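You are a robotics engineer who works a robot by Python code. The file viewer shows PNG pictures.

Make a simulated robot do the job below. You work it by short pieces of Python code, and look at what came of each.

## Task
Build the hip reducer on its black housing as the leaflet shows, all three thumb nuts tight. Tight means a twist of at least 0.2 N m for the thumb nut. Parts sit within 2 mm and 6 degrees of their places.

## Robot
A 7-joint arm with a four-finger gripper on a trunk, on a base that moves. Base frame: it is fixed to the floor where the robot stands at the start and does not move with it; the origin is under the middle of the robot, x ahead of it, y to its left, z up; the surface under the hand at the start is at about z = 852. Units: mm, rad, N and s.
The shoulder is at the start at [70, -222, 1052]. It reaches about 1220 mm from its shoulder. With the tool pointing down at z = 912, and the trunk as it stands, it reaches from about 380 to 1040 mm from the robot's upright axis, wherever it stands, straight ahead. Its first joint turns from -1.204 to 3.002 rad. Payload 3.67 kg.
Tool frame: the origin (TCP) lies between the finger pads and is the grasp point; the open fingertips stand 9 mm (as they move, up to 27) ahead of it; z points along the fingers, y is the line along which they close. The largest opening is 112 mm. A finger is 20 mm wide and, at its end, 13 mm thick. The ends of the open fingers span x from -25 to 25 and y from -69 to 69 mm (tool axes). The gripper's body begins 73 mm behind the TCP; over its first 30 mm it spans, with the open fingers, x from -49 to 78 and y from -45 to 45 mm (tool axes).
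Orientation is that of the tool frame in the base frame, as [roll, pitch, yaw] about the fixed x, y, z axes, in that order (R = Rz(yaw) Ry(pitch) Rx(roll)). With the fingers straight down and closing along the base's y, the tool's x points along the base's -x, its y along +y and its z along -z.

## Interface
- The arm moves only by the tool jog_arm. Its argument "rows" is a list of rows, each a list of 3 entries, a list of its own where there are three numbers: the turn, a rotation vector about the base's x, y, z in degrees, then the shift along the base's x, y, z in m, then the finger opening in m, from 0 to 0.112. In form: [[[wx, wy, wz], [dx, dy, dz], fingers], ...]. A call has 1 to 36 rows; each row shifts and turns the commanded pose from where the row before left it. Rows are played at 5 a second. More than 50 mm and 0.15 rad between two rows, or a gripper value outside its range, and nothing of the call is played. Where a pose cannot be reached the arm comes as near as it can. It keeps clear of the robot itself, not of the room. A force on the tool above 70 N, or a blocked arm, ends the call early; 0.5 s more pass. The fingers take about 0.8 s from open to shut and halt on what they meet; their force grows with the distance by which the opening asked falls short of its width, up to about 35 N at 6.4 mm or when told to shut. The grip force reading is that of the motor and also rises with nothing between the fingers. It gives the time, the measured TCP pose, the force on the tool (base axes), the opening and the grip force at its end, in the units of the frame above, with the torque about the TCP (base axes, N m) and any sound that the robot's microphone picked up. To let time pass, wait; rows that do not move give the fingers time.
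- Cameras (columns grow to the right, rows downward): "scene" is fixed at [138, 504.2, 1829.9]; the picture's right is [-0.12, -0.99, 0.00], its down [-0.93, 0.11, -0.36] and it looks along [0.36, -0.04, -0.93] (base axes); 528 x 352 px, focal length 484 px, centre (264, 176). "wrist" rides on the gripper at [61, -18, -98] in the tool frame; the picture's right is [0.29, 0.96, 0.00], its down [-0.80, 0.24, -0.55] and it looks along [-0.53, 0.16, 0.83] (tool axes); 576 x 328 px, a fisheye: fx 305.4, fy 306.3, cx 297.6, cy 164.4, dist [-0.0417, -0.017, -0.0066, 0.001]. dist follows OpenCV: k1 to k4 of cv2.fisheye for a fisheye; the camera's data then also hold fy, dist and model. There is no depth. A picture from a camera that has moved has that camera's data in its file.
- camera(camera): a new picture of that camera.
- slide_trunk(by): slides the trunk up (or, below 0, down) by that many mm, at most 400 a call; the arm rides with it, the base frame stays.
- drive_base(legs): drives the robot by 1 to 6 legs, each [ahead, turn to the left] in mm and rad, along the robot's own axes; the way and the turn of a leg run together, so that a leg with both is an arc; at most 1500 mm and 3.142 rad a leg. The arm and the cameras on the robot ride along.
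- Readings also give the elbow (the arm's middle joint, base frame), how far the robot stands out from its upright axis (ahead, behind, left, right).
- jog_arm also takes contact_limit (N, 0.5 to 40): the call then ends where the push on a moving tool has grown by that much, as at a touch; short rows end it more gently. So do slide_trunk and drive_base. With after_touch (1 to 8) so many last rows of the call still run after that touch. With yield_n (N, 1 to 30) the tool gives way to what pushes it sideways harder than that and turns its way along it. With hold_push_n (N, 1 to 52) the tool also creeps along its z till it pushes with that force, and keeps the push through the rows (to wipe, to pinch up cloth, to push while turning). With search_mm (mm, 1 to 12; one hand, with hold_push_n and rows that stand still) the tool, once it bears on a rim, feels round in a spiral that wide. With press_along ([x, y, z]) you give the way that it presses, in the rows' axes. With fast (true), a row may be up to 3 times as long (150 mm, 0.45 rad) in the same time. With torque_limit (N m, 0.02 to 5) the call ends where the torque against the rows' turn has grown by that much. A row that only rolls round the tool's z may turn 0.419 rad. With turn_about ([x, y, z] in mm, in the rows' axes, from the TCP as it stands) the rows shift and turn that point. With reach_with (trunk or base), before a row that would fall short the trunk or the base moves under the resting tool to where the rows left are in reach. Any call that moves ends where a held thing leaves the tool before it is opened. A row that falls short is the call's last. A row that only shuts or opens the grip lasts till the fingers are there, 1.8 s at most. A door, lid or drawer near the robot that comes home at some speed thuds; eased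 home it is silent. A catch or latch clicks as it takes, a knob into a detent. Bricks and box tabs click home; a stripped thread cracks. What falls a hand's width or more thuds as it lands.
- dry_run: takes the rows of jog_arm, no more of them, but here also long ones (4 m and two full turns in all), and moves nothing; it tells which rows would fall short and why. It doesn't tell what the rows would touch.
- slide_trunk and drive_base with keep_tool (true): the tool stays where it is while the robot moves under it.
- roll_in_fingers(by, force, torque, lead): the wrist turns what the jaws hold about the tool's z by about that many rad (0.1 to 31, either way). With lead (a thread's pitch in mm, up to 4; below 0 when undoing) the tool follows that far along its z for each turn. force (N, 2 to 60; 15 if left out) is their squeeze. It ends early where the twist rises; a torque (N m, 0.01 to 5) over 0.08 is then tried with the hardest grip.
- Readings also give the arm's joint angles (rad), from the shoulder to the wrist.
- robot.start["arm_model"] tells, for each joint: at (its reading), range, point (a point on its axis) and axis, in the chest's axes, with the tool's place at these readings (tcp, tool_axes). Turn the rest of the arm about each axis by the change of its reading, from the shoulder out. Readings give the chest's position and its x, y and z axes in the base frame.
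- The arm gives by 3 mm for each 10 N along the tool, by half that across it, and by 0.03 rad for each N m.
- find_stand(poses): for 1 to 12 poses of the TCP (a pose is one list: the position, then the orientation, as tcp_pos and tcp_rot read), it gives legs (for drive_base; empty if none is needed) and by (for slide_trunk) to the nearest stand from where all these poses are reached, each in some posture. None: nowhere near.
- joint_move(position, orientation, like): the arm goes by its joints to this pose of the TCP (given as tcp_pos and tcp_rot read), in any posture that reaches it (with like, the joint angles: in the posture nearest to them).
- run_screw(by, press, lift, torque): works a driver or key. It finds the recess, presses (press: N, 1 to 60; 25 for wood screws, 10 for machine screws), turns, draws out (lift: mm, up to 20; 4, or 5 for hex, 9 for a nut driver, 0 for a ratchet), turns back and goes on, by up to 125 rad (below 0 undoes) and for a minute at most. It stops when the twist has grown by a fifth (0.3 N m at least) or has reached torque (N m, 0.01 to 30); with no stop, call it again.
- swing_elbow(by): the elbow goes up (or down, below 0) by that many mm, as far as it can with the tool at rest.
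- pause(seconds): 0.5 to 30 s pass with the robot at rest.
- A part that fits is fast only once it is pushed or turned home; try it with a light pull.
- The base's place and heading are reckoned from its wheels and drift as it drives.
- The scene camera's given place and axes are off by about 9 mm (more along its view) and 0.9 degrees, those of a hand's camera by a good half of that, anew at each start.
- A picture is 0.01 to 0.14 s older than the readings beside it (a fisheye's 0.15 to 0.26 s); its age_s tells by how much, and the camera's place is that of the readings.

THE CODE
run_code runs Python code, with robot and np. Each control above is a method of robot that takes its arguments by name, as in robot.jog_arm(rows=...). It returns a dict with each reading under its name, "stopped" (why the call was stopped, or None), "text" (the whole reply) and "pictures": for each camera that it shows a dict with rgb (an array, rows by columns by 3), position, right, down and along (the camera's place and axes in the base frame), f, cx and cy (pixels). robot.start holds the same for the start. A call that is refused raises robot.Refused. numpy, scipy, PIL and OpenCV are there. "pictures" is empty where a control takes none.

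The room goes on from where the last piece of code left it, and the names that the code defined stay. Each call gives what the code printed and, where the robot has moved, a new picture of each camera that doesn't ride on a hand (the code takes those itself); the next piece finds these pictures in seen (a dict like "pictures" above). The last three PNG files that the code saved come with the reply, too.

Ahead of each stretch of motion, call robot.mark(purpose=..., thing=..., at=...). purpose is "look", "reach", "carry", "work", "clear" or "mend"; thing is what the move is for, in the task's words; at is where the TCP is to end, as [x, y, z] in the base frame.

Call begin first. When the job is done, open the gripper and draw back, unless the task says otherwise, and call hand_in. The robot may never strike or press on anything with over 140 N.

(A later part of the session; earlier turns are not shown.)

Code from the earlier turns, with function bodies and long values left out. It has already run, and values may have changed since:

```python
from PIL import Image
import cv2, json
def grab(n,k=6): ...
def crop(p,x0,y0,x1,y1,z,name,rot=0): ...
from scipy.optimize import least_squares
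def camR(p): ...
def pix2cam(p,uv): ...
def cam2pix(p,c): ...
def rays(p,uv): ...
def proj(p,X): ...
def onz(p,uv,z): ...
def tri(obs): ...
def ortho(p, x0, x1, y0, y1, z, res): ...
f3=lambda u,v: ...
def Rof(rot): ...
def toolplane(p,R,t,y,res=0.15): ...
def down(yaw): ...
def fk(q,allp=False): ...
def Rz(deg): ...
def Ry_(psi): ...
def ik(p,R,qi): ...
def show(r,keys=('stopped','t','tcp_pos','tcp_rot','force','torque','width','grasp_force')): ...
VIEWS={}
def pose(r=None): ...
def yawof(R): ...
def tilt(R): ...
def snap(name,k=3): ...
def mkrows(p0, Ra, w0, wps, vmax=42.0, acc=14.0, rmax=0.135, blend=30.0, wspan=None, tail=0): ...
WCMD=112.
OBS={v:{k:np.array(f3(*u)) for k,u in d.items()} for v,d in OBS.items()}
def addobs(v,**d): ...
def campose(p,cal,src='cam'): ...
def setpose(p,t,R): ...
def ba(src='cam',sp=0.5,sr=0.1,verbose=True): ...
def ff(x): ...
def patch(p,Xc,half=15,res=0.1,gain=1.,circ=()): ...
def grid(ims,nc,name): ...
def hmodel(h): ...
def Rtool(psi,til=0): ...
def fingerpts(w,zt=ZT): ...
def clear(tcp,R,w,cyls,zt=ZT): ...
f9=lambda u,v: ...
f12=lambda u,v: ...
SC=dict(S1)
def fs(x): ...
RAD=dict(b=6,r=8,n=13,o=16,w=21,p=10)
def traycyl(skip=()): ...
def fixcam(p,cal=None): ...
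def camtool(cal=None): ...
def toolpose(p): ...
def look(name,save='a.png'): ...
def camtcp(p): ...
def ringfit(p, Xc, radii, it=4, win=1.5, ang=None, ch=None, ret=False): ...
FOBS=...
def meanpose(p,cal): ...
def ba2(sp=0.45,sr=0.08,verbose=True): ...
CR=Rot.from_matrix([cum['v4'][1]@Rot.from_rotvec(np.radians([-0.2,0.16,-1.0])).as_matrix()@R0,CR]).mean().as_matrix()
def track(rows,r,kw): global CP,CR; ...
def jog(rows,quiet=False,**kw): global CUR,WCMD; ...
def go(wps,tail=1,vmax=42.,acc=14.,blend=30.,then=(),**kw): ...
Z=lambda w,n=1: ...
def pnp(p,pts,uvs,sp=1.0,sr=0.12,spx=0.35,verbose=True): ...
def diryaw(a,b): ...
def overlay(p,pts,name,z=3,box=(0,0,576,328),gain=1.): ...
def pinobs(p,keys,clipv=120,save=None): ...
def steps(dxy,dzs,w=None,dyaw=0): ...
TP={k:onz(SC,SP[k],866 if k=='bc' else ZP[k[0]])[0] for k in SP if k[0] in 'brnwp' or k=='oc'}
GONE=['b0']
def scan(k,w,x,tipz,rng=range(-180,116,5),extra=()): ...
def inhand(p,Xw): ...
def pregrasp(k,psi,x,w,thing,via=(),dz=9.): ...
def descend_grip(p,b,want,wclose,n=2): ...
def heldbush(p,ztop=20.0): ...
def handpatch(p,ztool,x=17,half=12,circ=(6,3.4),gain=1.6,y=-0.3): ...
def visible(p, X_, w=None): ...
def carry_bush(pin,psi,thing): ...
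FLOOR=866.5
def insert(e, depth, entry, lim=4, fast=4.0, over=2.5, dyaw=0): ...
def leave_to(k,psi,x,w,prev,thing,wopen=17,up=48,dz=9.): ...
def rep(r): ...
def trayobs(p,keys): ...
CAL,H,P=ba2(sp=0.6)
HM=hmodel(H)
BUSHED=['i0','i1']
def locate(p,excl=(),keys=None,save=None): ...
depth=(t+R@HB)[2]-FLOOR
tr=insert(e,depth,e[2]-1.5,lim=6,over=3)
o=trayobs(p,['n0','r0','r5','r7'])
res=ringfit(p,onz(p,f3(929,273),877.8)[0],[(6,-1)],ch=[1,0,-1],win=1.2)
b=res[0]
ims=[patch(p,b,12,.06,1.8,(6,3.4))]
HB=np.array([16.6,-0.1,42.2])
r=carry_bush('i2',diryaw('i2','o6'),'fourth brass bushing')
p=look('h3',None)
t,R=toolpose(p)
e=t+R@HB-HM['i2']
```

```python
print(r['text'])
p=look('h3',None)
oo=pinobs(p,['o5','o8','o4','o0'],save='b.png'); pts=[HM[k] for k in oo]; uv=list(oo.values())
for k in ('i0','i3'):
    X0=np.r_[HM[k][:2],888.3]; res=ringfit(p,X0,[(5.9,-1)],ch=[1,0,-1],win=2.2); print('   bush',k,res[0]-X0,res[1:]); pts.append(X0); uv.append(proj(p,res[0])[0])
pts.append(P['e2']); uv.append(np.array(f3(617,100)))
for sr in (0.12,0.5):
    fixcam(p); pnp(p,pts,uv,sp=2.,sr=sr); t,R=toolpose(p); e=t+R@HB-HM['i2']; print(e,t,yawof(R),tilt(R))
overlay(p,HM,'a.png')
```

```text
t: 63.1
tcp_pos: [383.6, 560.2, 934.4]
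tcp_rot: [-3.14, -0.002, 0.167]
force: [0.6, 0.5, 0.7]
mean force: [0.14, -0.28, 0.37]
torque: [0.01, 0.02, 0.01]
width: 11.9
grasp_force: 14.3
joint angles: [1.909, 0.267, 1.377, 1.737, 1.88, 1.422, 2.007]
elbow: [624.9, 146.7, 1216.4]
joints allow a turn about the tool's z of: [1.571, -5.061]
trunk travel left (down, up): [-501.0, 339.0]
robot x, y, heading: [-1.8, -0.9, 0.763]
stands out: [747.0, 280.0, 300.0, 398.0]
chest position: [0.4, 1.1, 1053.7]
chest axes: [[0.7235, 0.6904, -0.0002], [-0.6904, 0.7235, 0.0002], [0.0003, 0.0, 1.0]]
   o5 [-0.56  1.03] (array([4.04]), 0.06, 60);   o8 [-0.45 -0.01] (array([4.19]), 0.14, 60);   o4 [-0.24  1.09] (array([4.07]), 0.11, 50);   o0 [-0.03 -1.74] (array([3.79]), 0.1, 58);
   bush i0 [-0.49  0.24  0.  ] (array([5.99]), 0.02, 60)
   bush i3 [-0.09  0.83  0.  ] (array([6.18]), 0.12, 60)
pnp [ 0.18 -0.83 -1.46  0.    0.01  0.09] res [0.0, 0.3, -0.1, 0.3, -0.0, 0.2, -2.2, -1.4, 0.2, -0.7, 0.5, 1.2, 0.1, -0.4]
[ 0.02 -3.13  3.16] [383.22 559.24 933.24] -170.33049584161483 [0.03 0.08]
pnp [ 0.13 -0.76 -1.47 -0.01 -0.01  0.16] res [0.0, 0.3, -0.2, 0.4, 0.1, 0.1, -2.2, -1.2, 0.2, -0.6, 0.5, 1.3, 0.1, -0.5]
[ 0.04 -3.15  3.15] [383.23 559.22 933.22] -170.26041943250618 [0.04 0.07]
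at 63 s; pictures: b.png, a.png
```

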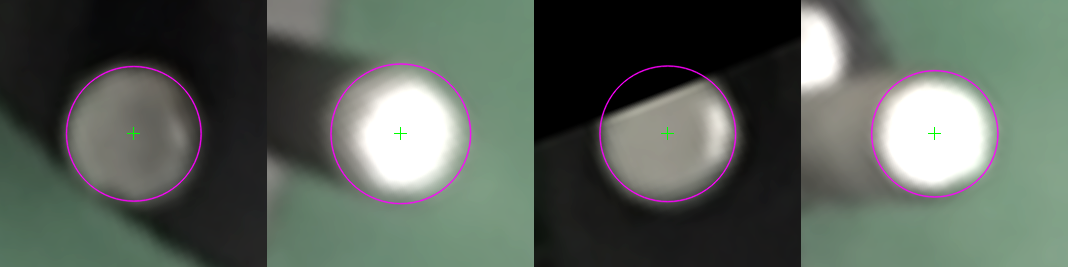

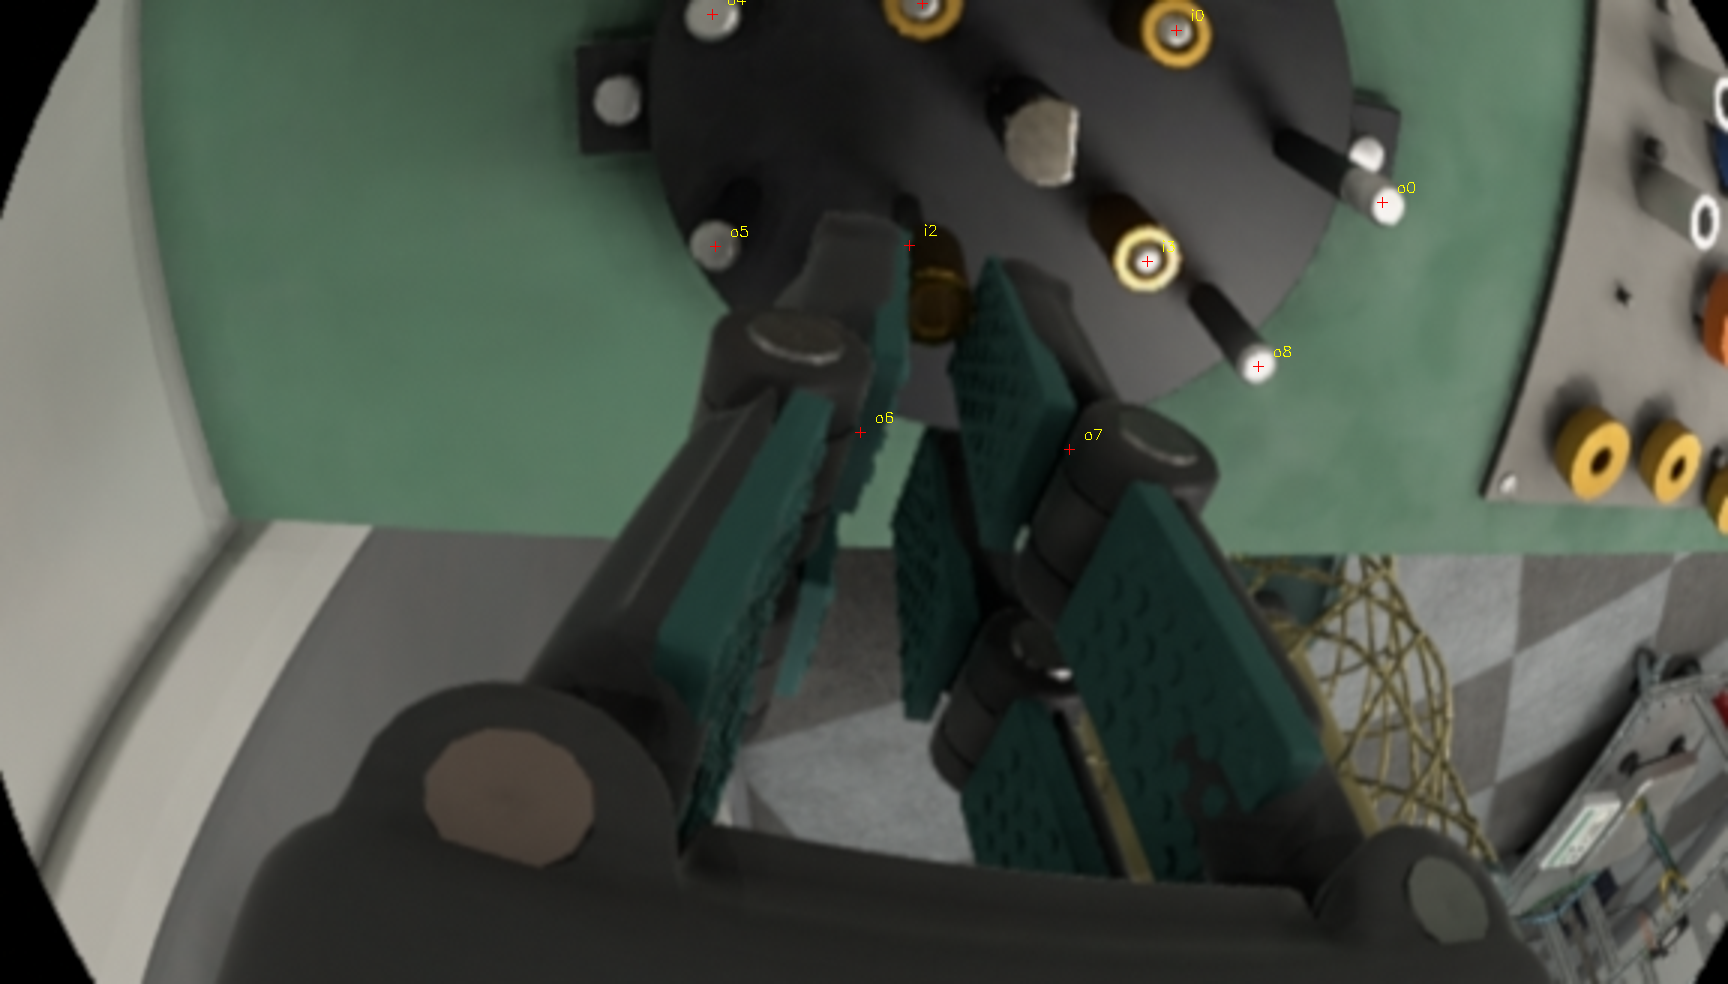

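```python
CP=t.copy(); depth=(t+R@HB)[2]-FLOOR
def insert(e,depth,entry,lim=6,fast=4.,over=3.,dyaw=0,level=0):
    dz=[1.5]; s_=1.5
    while s_<depth+over-0.01:
        st_=2.2 if s_<entry+4 else (fast if s_<depth-6 else 1.5)
        st_=min(st_,depth+over-s_); dz.append(st_); s_+=st_
    z0=CP[2]
    rows=steps(-np.array(e[:2]),[0.]*level+dz,dyaw=dyaw)
    r=jog(rows,contact_limit=lim)
    print('   travel',round(z0-r['tcp_pos'][2],1),'of',round(depth,1))
    return z0-r['tcp_pos'][2]
tr=insert(e,depth,e[2]-1.5,level=2)
p=look('h3b',None); overlay(p,HM,'a.png',box=(150,0,450,200),z=4)
```

```text
t=64.9 p=[383.  563.7 930.9] yaw=-170.43 tilt=[0.1  0.11] F=[-0.1, 0.3, -0.5] T=[-0.01, 0.0, 0.01] w=11.9 g=15.2 q7=2.004 {'stopped': 'stopped in row 6: the force on the tool changed by as much as was asked'}
   (resync) [-0.2   1.34 25.22] [ 0.11 -0.1   0.03]
   rows 13 read-cmd [-0.2   1.34 25.22]
   travel 2.3 of 24.5
at 65 s; pictures: scene, a.png
```

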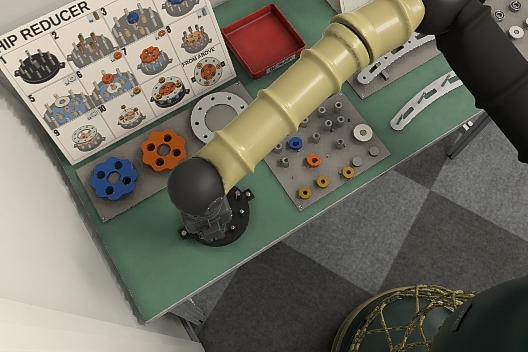

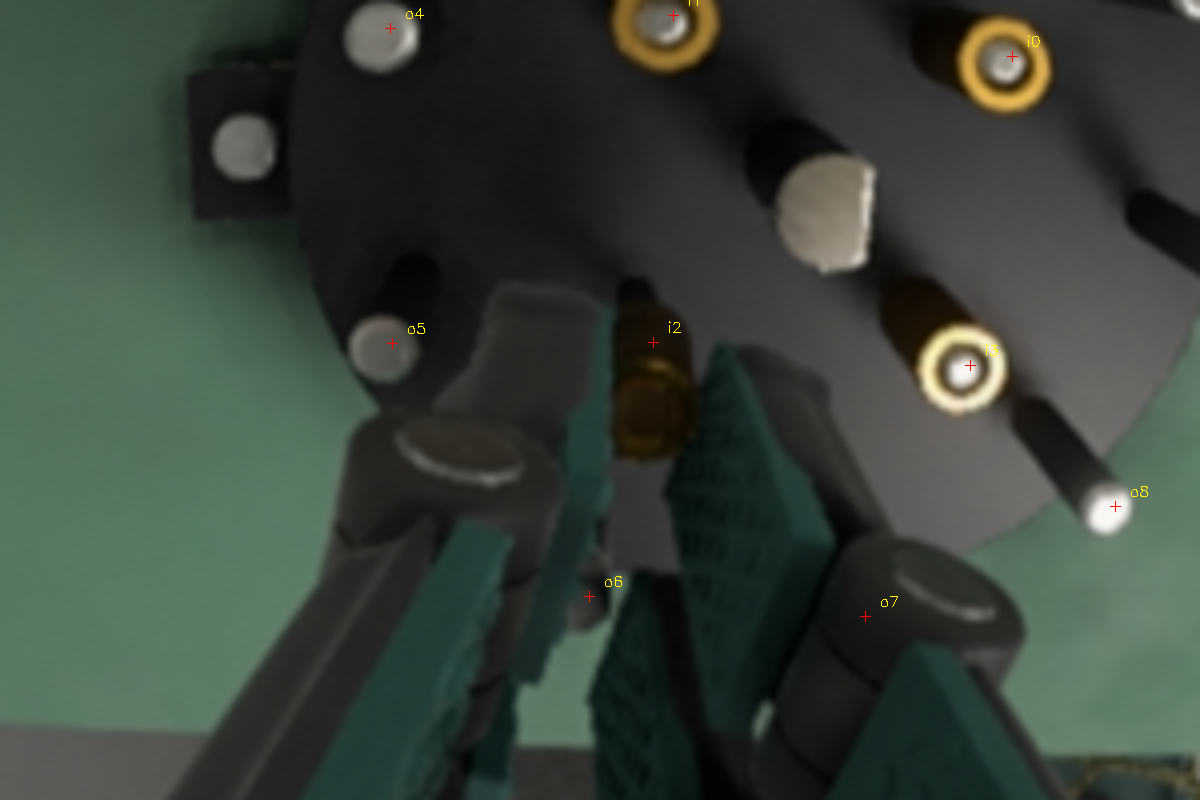

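```python
def loc2(p,pins,bush,extra=(),sp=2.,sr=0.15):
    fixcam(p)
    for it in range(2):
        oo=pinobs(p,pins) if pins else {}; pts=[HM[k] for k in oo]; uv=list(oo.values())
        for k in bush:
            X0=np.r_[HM[k][:2],888.3]; res=ringfit(p,X0,[(5.9,-1)],ch=[1,0,-1],win=2.2); pts.append(X0); uv.append(proj(p,res[0])[0])
        for a,b_ in extra: pts.append(a); uv.append(b_)
        fixcam(p); pnp(p,pts,uv,sp=sp,sr=sr)
    return toolpose(p)
t,R=loc2(p,['o5','o8','o4'],['i0','i3']); e=t+R@HB-HM['i2']; print(e,t,yawof(R),tilt(R), 'o6 in tool',inhand(p,HM['o6']),'i2 in tool',inhand(p,HM['i2']))
grid([handpatch(p,z,x=HB[0],y=HB[1],gain=2.5,circ=c) for z,c in ((20.2,(6,3.4)),(42.2,(6,3.4)),(64,(3,)))],3,'b.png')
```

```text
o5 [-1.09  0.7 ] (array([4.07]), 0.04, 60);   o8 [-0.98  0.5 ] (array([4.13]), 0.11, 60);   o4 [-1.14  0.56] (array([4.11]), 0.06, 60);
pnp [ 1.09 -0.6   0.15  0.   -0.02 -0.01] res [0.2, 0.1, -0.3, 0.0, -0.0, -0.1, 0.1, -0.8, -0.0, 0.5]
   o5 [-0.01  0.12] (array([4.08]), 0.04, 60);   o8 [ 0.11 -0.18] (array([4.14]), 0.1, 60);   o4 [-0.02 -0.02] (array([4.11]), 0.06, 60);
pnp [ 1.09 -0.6   0.15  0.   -0.02 -0.01] res [0.2, 0.1, -0.3, 0.0, -0.0, -0.1, 0.1, -0.8, -0.0, 0.5]
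[0.06 1.29 0.77] [383.28 563.66 930.86] -170.3996288453516 [-0.    0.12] o6 in tool [-11.62   1.1   26.85] i2 in tool [16.32  1.17 42.97]
at 65 s; pictures: b.png
```

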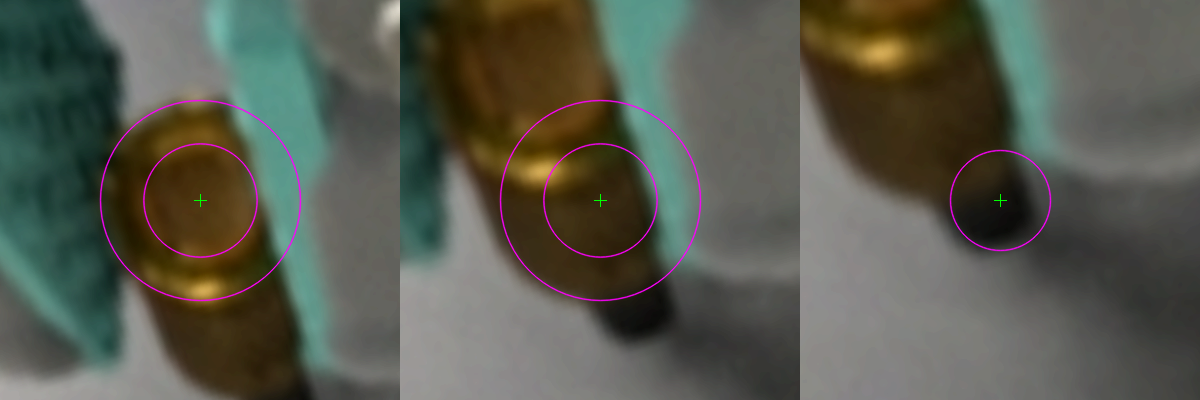

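```python
CP=t.copy(); depth=(t+R@HB)[2]-FLOOR
tr=insert(e*[1,0.9,1],depth,0,level=1)
p=look('h3c',None); overlay(p,HM,'a.png',box=(150,0,450,200),z=4)
```

```text
t=67.5 p=[383.1 563.9 908.9] yaw=-170.43 tilt=[0.1  0.11] F=[-0.9, -0.1, 5.0] T=[-0.01, -0.03, -0.01] w=11.9 g=15.2 q7=2.011 
   (resync) [-0.12  1.41  3.21] [ 0.11 -0.1   0.03]
   rows 12 read-cmd [-0.12  1.41  3.21]
   travel 22.0 of 22.2
at 68 s; pictures: scene, a.png
```

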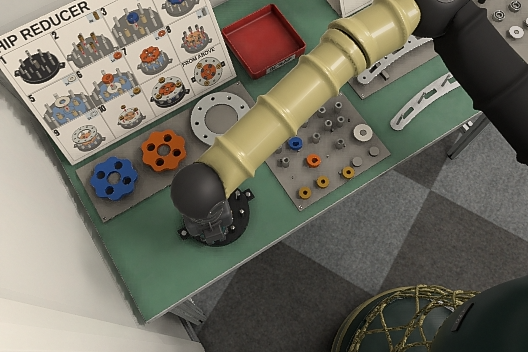

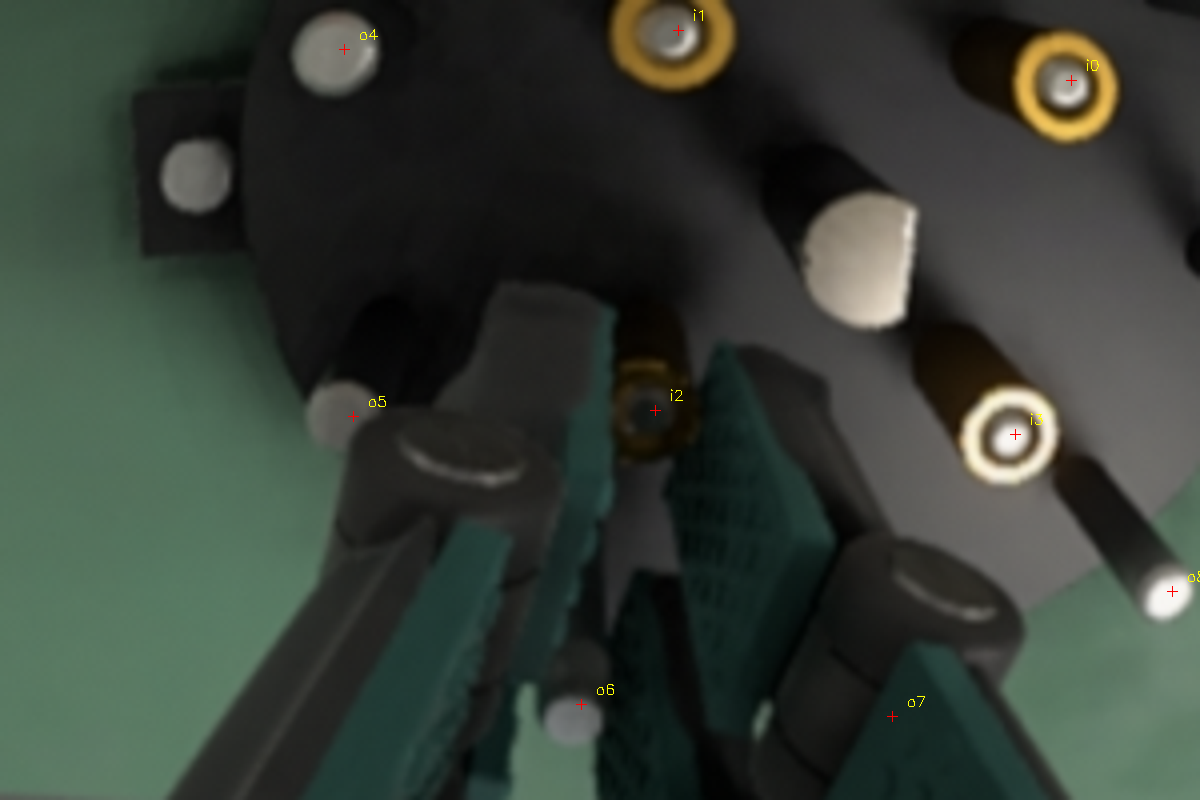

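```python
BUSHED=['i0','i1','i2','i3']
def edges(p,Q,N,sign,win=1.5,ch=None,clipv=None,thr=0.4):
    img=(np.minimum(p['rgb'],clipv or 999)@(np.array(ch,float) if ch is not None else np.ones(3)/3)).astype(np.float32)
    d=np.arange(-win,win+.01,.1); S=Q[:,None,:]+N[:,None,:]*d[None,:,None]
    uv=proj(p,S.reshape(-1,3)).astype(np.float32).reshape(len(Q),len(d),2)
    val=cv2.remap(img,uv[...,0],uv[...,1],cv2.INTER_CUBIC,borderMode=cv2.BORDER_REPLICATE); g=np.gradient(cv2.GaussianBlur(val,(7,1),1.5),axis=1)
    g=np.abs(g) if sign==0 else g*sign
    out=np.full(len(Q),np.nan)
    for a in range(len(Q)):
        m=g[a].argmax()
        if 0<m<len(d)-1 and g[a,m]>thr and uv[a,m,1]>1 and uv[a,m,1]<326:
            w_=np.clip(g[a]-0.6*g[a,m],0,None); out[a]=(w_*d).sum()/w_.sum()
    return out
def Dshape(x,z):
    cx,cy,th,r_,f=x; a0=np.degrees(np.arccos(f/r_)); A=np.radians(th+np.linspace(a0+10,350-a0,36)); u=np.array([np.cos(np.radians(th)),np.sin(np.radians(th)),0]); v=np.array([-u[1],u[0],0])
    N=np.stack([np.cos(A),np.sin(A),0*A],1); Q=np.array([cx,cy,z])+r_*N; h=np.sqrt(r_*r_-f*f)-1.2
    Q2=np.array([cx,cy,z])+f*u+np.linspace(-h,h,18)[:,None]*v
    return np.vstack([Q,Q2]),np.vstack([N,np.tile(u,(18,1))])
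def fitshape(p,shape,x0,z,sign,win=1.5,it=4,free=None,mask=None,**kw):
    x=np.array(x0,float); free=list(range(len(x))) if free is None else free
    for i in range(it):
        Q,N=shape(x,z); d=edges(p,Q,N,sign,win if i<2 else min(win,1.2),**kw); ok=~np.isnan(d)
        if mask is not None: ok&=mask(Q)
        E=Q+N*np.nan_to_num(d)[:,None]
        def f(y):
            xx=x.copy(); xx[free]=y; Q2,N2=shape(xx,z); return ((Q2-E)*N2).sum(1)[ok]
        r_=least_squares(f,x[free],loss='cauchy',f_scale=0.15); x[free]=r_.x
    return x,round(float(np.median(np.abs(r_.fun))),2),int(ok.sum())
def drawshape(p,Qs,c,half,res,gain=1.2):
    im=patch(p,c,half,res,gain)
    for q in Qs: cv2.circle(im,(int((c[1]+half-q[1])/res*16),int((c[0]+half-q[0])/res*16)),16,(255,0,255),-1,cv2.LINE_AA,4)
    return im
loc2(VIEWS['h3c'],['o8','o4'],['i0','i3'])
ims=[]; C=np.array([H[0],H[1],889.])
for v in ('v2','h2','h3b','h3c'):
    x,e_,n_=fitshape(VIEWS[v],Dshape,[H[0],H[1],-66,7,4],889,-1,win=2,clipv=130); print(v,x,e_,n_); ims.append(drawshape(VIEWS[v],Dshape(x,889)[0],C,12,.06))
def circ(x,z,n=60):
    A=np.linspace(0,2*np.pi,n,endpoint=False); N=np.stack([np.cos(A),np.sin(A),0*A],1); return np.array([x[0],x[1],z])+x[2]*N,N
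v3=VIEWS['v3']
for k,x0,ch in (('bc',[554,365.5,-8,7.4,4.4],[0,0,1]),('oc',[508.5,330.5,-143,7.4,4.4],[1,0,0])):
    c,e_,n_=fitshape(v3,circ,[P[k][0],P[k][1],15.5],866,-1,ch=[-1,0,1] if k=='bc' else [1,0,-1]); print(k,c,e_,n_)
    x,e_,n_=fitshape(v3,Dshape,x0,866,1,win=2,ch=ch); d=c[:2]-x[:2]; print(k,x,e_,n_,'ecc',np.hypot(*d),np.degrees(np.arctan2(d[1],d[0])))
    ims.append(drawshape(v3,np.vstack([circ(c,866)[0],Dshape(x,866)[0]]),np.r_[c[:2],866],20,.1))
grid(ims,3,'a.png')
```

```text
o8 [-0.6   0.21] (array([4.]), 0.1, 60);   o4 [-0.63  0.68] (array([4.01]), 0.06, 60);
pnp [ 0.6  -0.57 -0.25 -0.01  0.   -0.  ] res [-0.3, -0.1, 0.1, 0.1, -0.0, -1.0, 0.1, 1.0]
   o8 [ 0.05 -0.18] (array([3.99]), 0.1, 60);   o4 [-0.    0.06] (array([4.]), 0.06, 60);
pnp [ 0.6  -0.58 -0.24 -0.01  0.   -0.  ] res [-0.3, -0.1, 0.1, 0.1, -0.0, -1.0, 0.2, 1.0]
v2 [428.83 556.44 -66.06   7.42   4.36] 0.07 54
code41:16: RuntimeWarning: invalid value encountered in arccos
  cx,cy,th,r_,f=x; a0=np.degrees(np.arccos(f/r_)); A=np.radians(th+np.linspace(a0+10,350-a0,36)); u=np.array([np.cos(np.radians(th)),np.sin(np.radians(th)),0]); v=np.array([-u[1],u[0],0])
code41:17: RuntimeWarning: invalid value encountered in sqrt
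  N=np.stack([np.cos(A),np.sin(A),0*A],1); Q=np.array([cx,cy,z])+r_*N; h=np.sqrt(r_*r_-f*f)-1.2
h2 [427.44 554.19 -65.9    7.41   4.52] 0.05 54
h3b [426.05 553.17 -65.47   7.35   4.4 ] 0.07 54
h3c [425.88 552.84 -65.56   7.39   4.31] 0.05 54
bc [556.49 364.06  15.22] 0.14 60
bc [554.99 365.72  -8.18   7.02   4.27] 0.08 54 ecc 2.2386340387977977 -47.82252672218661
oc [511.03 332.83  14.99] 0.04 60
oc [ 508.74  330.87 -143.44    7.17    4.2 ] 0.05 54 ecc 3.018939627340668 40.40250073044146
at 68 s; pictures: a.png
```

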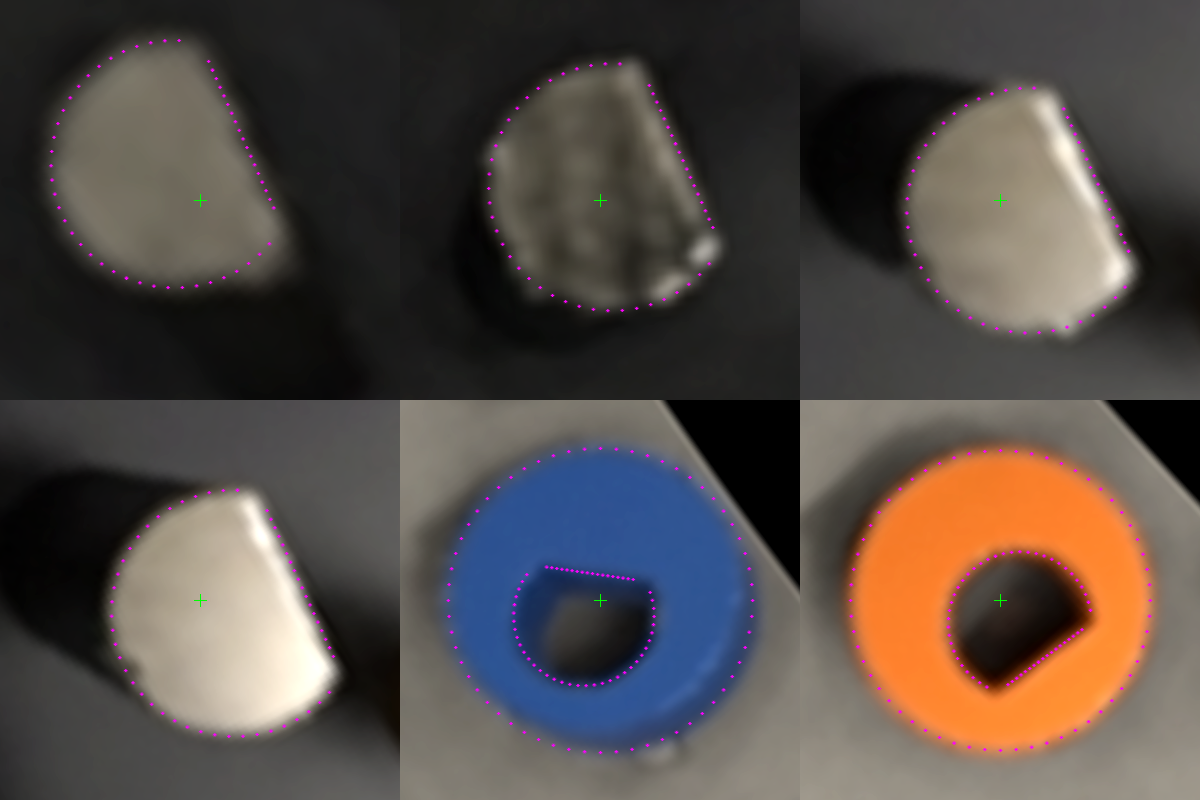

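```python
V=VIEWS
for nm,ob in dict(A=[('v4',662,188),('p2',397,123)],B=[('v4',441,187),('v3',533,230)],C=[('p3',1243,272),('p1b',1322,235)],D=[('p1',432,430),('p1b',1410,398),('p2',1390,113)],E=[('p1',652,258),('p3',1015,205)],F=[('p1b',990,195),('p2',895,320)],G=[('p1',1320,405),('p2',440,335)],N=[('p1',960,68),('p2',893,528),('v3',1198,37)]).items():
    print(nm,*tri([(V[v],f3(a,b_)) for v,a,b_ in ob]))
print('sh',tri([(V[v],proj(V[v],[x_,y_,889])[0]) for v,x_,y_ in (('v2',428.83,556.44),('h2',427.44,554.19),('h3b',426.05,553.17),('h3c',425.88,552.84))]))
im=ortho(SC,400,680,160,440,860,0.3); Image.fromarray(np.hstack([im,ortho(V['v3'],400,680,160,440,861,0.3)])).save('a.png')
```

```text
A [525.49 399.16 863.41] [array([-0.5,  0.5]), array([0.5, 0.3])]
B [564.45 417.4  863.94] [array([ 0.3, -0.4]), array([-0.2,  0.3])]
C [580.09 276.15 857.57] [array([-0., -0.]), array([0., 0.])]
D [598.49 234.3  858.04] [array([-0.2, -0.1]), array([0.3, 0.1]), array([-0.5,  0. ])]
E [536.51 258.06 861.45] [array([ 0.2, -0. ]), array([0. , 0.2])]
F [519.33 300.04 858.99] [array([-0. , -0.1]), array([0.1, 0.1])]
G [482.49 383.89 856.48] [array([-0.4, -0.2]), array([-0.4,  0.2])]
N [478.15 282.04 860.26] [array([0.7, 0.1]), array([ 0.8, -0.1]), array([-0.1,  0.2])]
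sh (array([426.59, 554.89, 894.88]), [array([ 0., -0.]), array([0.1, 0.3]), array([-0.1,  0.1]), array([-0.2, -0.1])])
at 68 s; pictures: a.png
```

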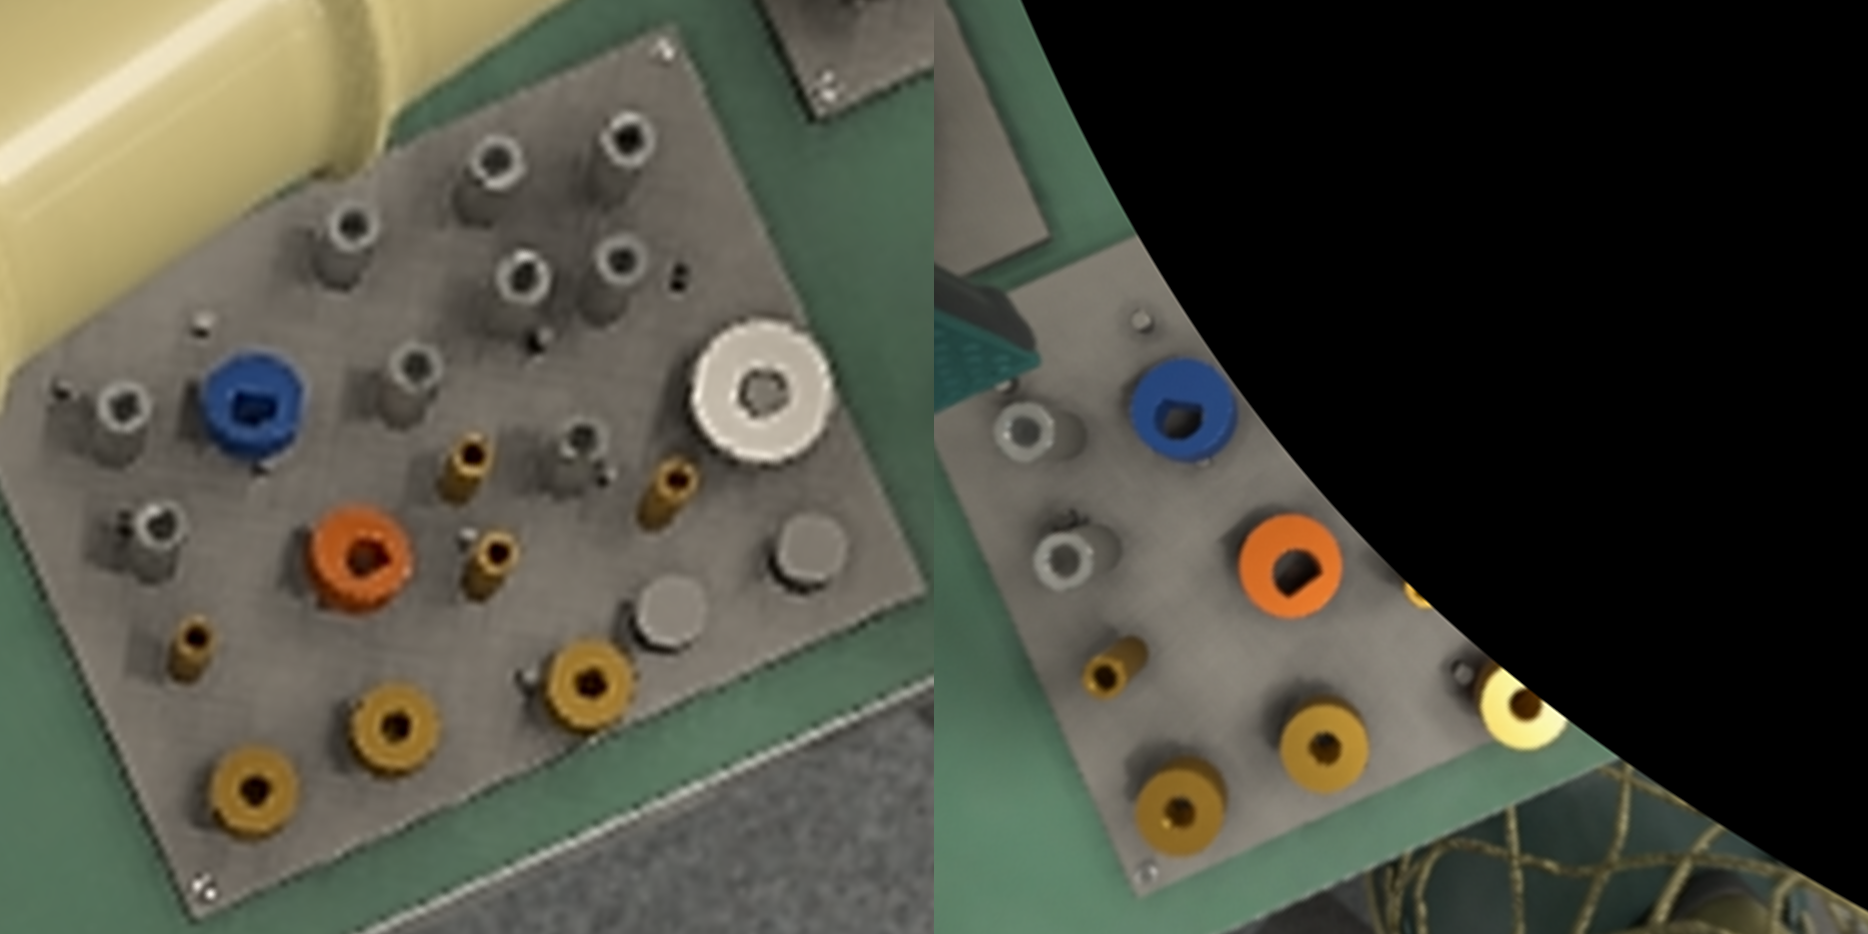

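```python
PEGS={'pg%d'%i:(np.array([x,y,862.]),2.5) for i,(x,y) in enumerate([(583,378),(541,361),(524.5,400),(563,420),(579.5,277),(597.5,235),(537,258),(519.5,299.5),(478,281.5),(499,343)])}
def traycyl(skip=()):
    d={k:(v,15 if k in('bc','oc') else RAD[k[0]]) for k,v in TP.items() if k not in skip}; d.update(PEGS); return d
TP['bc']=np.array([557.7,365.3,865.8]); TP['oc']=np.array([511.0,332.8,865.8]); TP['r3'][:2]=[560.7,318.7]
scan('bc',35,0,861)
GONE2=list(GONE); GONE.append('bc'); scan('oc',35,0,861); GONE=GONE2
```

```text
bc -180:0.7r1 -175:1.3r1 -170:2.3r1 -165:1.8r1 -160:1.1r1 0:0.7r1 5:1.3r1 10:2.3r1 15:1.8r1 20:1.1r1
oc -175:1.0pg7 -170:2.0pg7 -165:2.2pg9 -160:1.3pg9 -155:0.8pg9 -105:0.9pg9 -100:1.4pg9 -95:2.2pg9 -90:0.7pg1 -80:1.4pg1 -75:3.3pg1 -70:4.5r3 -65:4.3r3 -60:5.3r3 -55:4.8n1 -50:2.7n1 -45:1.1n1 5:1.0pg7 10:2.0pg7 15:2.2pg9 20:1.3pg9 25:0.8pg9 75:0.9pg9 80:1.4pg9 85:2.2pg9 90:0.7pg1 100:1.4pg1 105:3.3pg1 110:4.5r3 115:4.3r3
at 68 s; pictures: none, as the robot has not moved
```

```python
def route(p_end,R_end,w,up,hover,blend=(20,25),turn_sign=None,tail=2,acc=11,w_up=None,**kw):
    a=CP+[0,0,up]; b_=np.array(p_end)+[0,0,hover]
    y0=yawof(CR); y0=y0-360 if y0>125 else y0; y1=yawof(R_end); y1=y1-360 if y1>125 else y1
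    wps=[(a,CR,w_up)]; bl=[blend[0]]
    if abs(y1-y0)>150: wps.append(((a+b_)/2,Rtool((y0+y1)/2),None if w is None else (w+(w_up or WCMD))/2)); bl.append(1)
    wps+=[(b_,R_end,w),(np.array(p_end),R_end,w)]; bl.append(blend[1])
    return go(wps,blend=bl,acc=acc,tail=tail,**kw)
robot.mark(purpose='clear',thing='fourth brass bushing',at=(CP+[0,0,36]).tolist())
jog(Z(17,1),quiet=True); CP=pose()[0]
R=Rtool(12); tg=np.r_[TP['bc'][:2],887]-R@[0,0,26]
robot.mark(purpose='reach',thing='blue cam',at=(tg-[0,0,26]).tolist())
r=route(tg,R,34,48,34)
p=look('pbc',None); overlay(p,TP,'a.png')
```

```text
t=74.8 p=[559.4 366.4 911.8] yaw=12.07 tilt=[0.18 0.  ] F=[-0.4, 0.1, 0.0] T=[-0.03, -0.03, -0.01] w=33.3 g=0.1 q7=-1.354 {'mean force': [0.38, 0.25, 0.14]}
   rows 31 read-cmd [ 1.7  1.1 -1.2]
at 75 s; pictures: scene, a.png
```

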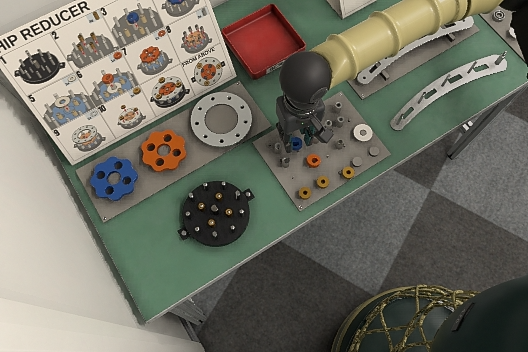

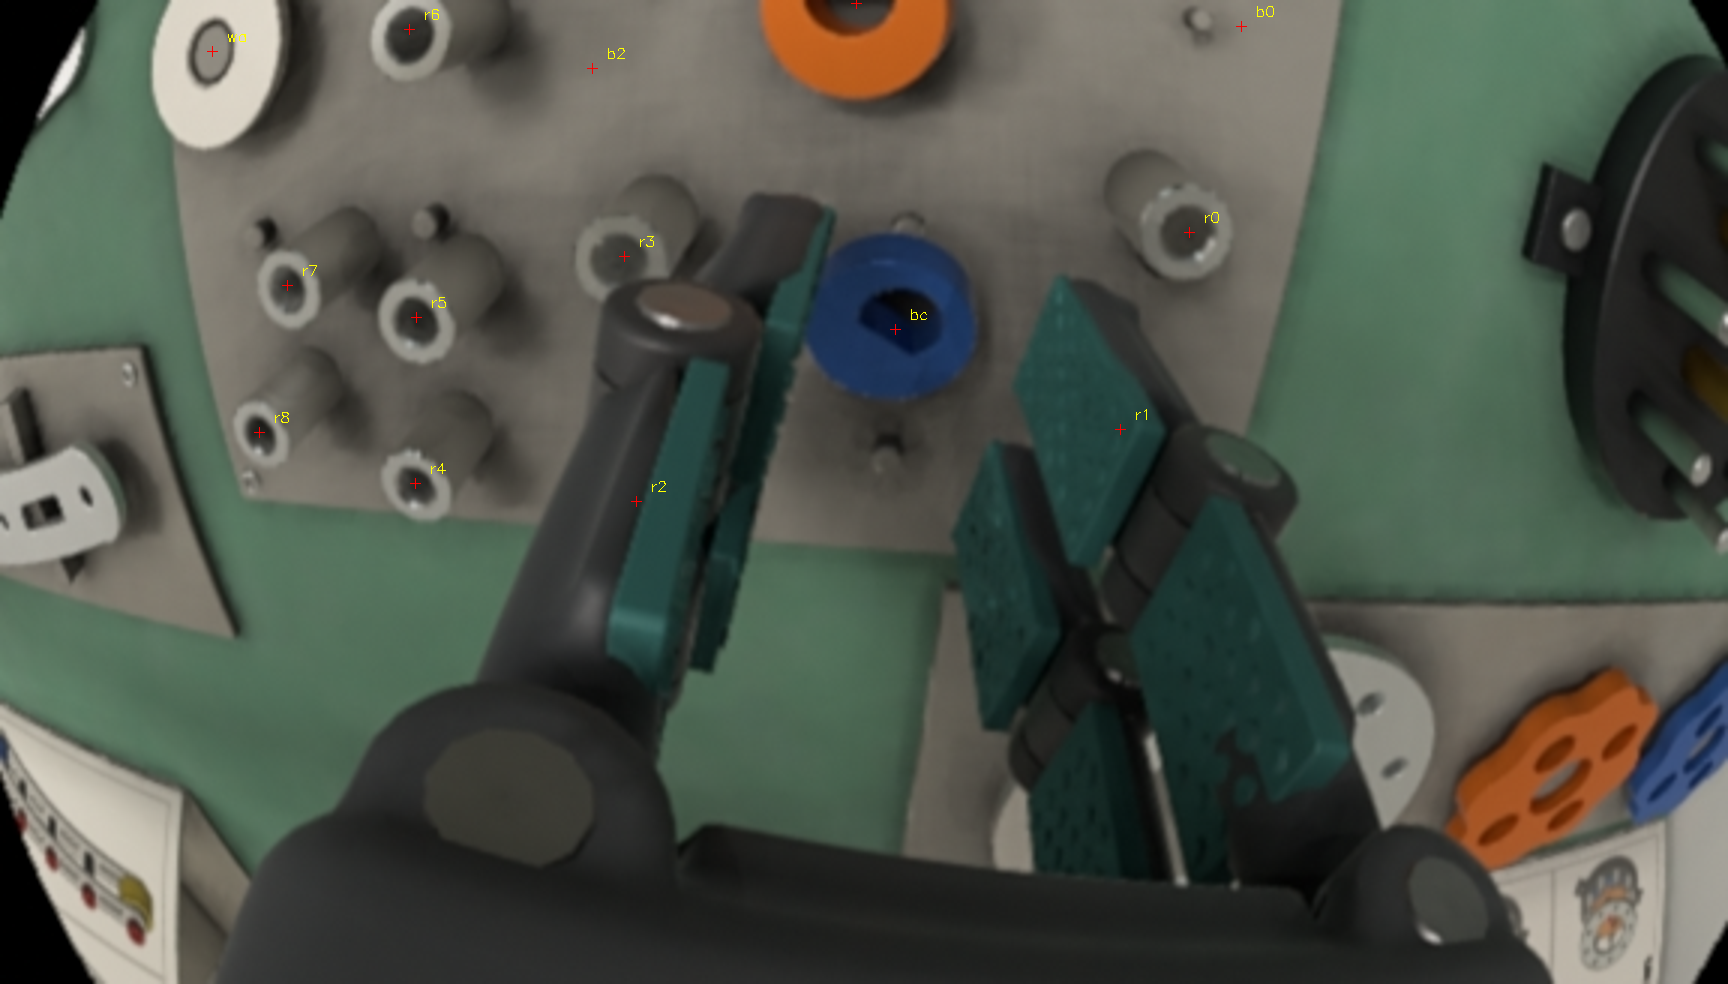

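```python
o=trayobs(p,['r0','r4','r5','r7','r8']); o['ts2']=np.array(f3(249,483)); o['e1']=np.array(f3(1575,229)); OBS['pbc']=o
pnp(p,[P[k] for k in o],list(o.values()))
def farside(p,c,lim=100):
    d=c[:2]-p['position'][:2]; d=d/np.linalg.norm(d)
    return lambda Q:((Q[:,:2]-c[:2])@d)/np.linalg.norm(Q[:,:2]-c[:2],axis=1)>np.cos(np.radians(lim))
zc=865.8
c,e_,n_=fitshape(p,circ,[557.7,365.3,15],zc,-1,ch=[-1,0,1],mask=farside(p,TP['bc'],95),free=[0,1]); print(c,e_,n_)
c3,e_,n_=fitshape(V['v3'],circ,[557.7,365.3,15],zc,-1,ch=[-1,0,1],mask=farside(V['v3'],TP['bc'],95),free=[0,1]); print('v3',c3,e_,n_)
x,e_,n_=fitshape(p,Dshape,[555,365.7,-8,7.2,4.2],zc,1,win=2,ch=[0,0,1]); d=c[:2]-x[:2]; print(x,e_,n_,'ecc',np.hypot(*d),np.degrees(np.arctan2(d[1],d[0])))
print('tri',tri([(p,proj(p,np.r_[x[:2],zc])[0]),(V['v3'],proj(V['v3'],[554.99,365.72,866])[0])]))
b=np.r_[c[:2],zc]; print(inhand(p,b), inhand(p,P['r1']))
def tipz(p,uv,y):
    tc,Rc=camtool(); d=Rc@pix2cam(p,uv)[0]; return tc+d*(y-tc[1])/d[1]
print([tipz(p,f3(*u),33.3/2+.5) for u in ((1060,276),(1014,385),(992,441),(952,536))])
print([tipz(V['v4'],u,10.55+.5) for k,u in FOBS[8:12]])
grid([drawshape(p,np.vstack([circ(c,zc)[0],Dshape(x,zc)[0]]),b,20,.06,1.6)],1,'a.png')
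```

```text
r0 [0.36 0.31] (array([4.59]), 0.06, 60);   r4 [0.4 0.3] (array([4.25]), 0.11, 60);   r5 [0.7  0.34] (array([4.59]), 0.14, 60);   r7 [0.6  0.39] (array([4.62]), 0.11, 60);   r8 [0.79 0.32] (array([4.45]), 0.12, 60);
pnp [-0.34 -0.5   0.12  0.05  0.09 -0.  ] res [-0.2, 0.3, 0.0, 0.3, 0.1, -0.2, -0.1, -0.0, -0.0, -0.1, 0.1, -0.2, 0.3, -0.2]
[556.47 363.78  15.  ] 0.16 29
v3 [556.77 364.35  15.  ] 0.09 30
[556.43 365.33  -5.59   7.31   3.25] 0.07 54 ecc 1.546157677518217 -88.3697641835217
tri (array([554.61, 364.41, 870.78]), [array([0.3, 0.2]), array([ 0.2, -0.2])])
[ 2.31 -1.87 45.97] [ 0.52 38.98 32.06]
[array([25.14, 17.15, 25.76]), array([ 5.46, 17.15, 27.05]), array([-4.94, 17.15, 26.71]), array([-25.08,  17.15,  27.26])]
[array([25.23, 11.05, 25.81]), array([ 4.84, 11.05, 27.49]), array([-5.64, 11.05, 27.5 ]), array([-25.41,  11.05,  27.75])]
at 75 s; pictures: a.png
```

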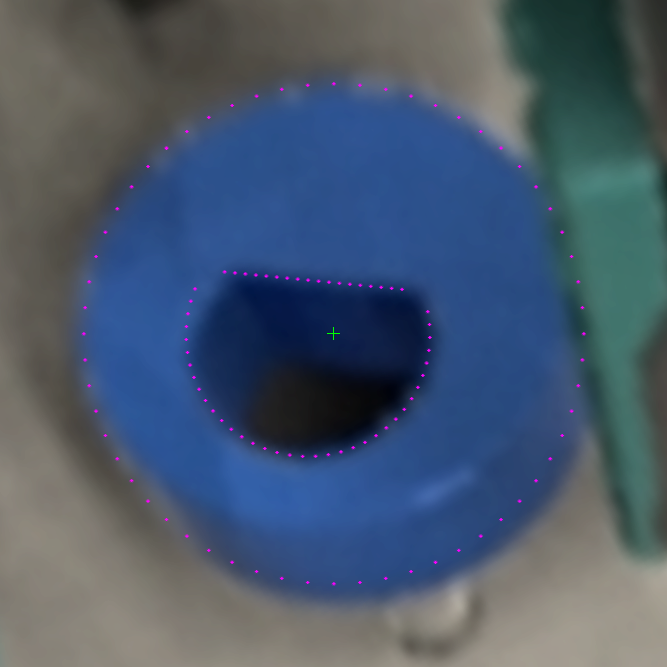

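```python
def zoomat(p,X_,half=26,size=400,gain=1.6):
    # virtual pinhole camera looking at X_, world z up
    d=X_-p['position']; L=np.linalg.norm(d); d/=L; rt=np.cross(d,[0,0,1]); rt/=np.linalg.norm(rt); dn=np.cross(d,rt)
    g=(np.arange(size)-size/2+.5)*2*half/size; Q=X_+g[None,:,None]*rt+g[:,None,None]*dn
    uv=proj(p,Q.reshape(-1,3)).astype(np.float32).reshape(size,size,2)
    im=np.clip(cv2.remap(p['rgb'].astype(np.float32),uv[...,0],uv[...,1],cv2.INTER_CUBIC)*gain,0,255).astype(np.uint8)
    return im,(X_,rt,dn,half,size,p['position'])
def zmark(im,info,Q,col=(255,0,255)):
    X_,rt,dn,half,size,c=info; d=X_-c; L=np.linalg.norm(d); d=d/L
    for q in Q:
        v=q-c; v=c+v*L/(v@d)-X_; cv2.circle(im,(int((v@rt*size/2/half+size/2-.5)*16),int((v@dn*size/2/half+size/2-.5)*16)),14,col,-1,cv2.LINE_AA,4)
    return im
ims=[]
for k,vs in (('bc',('v3','pbc','v2','p2')),('oc',('v3','p1b','h1','v2'))):
    for v in vs:
        im,info=zoomat(V[v],TP[k]-[0,0,4],gain=1.7 if k=='bc' else 1.2); cv2.putText(im,v+' az%.0f'%np.degrees(np.arctan2(*(V[v]['position']-TP[k])[1::-1])),(5,20),0,.6,(255,255,255),1); ims.append(im)
grid(ims,4,'a.png')
```

```text
at 75 s; pictures: a.png
```

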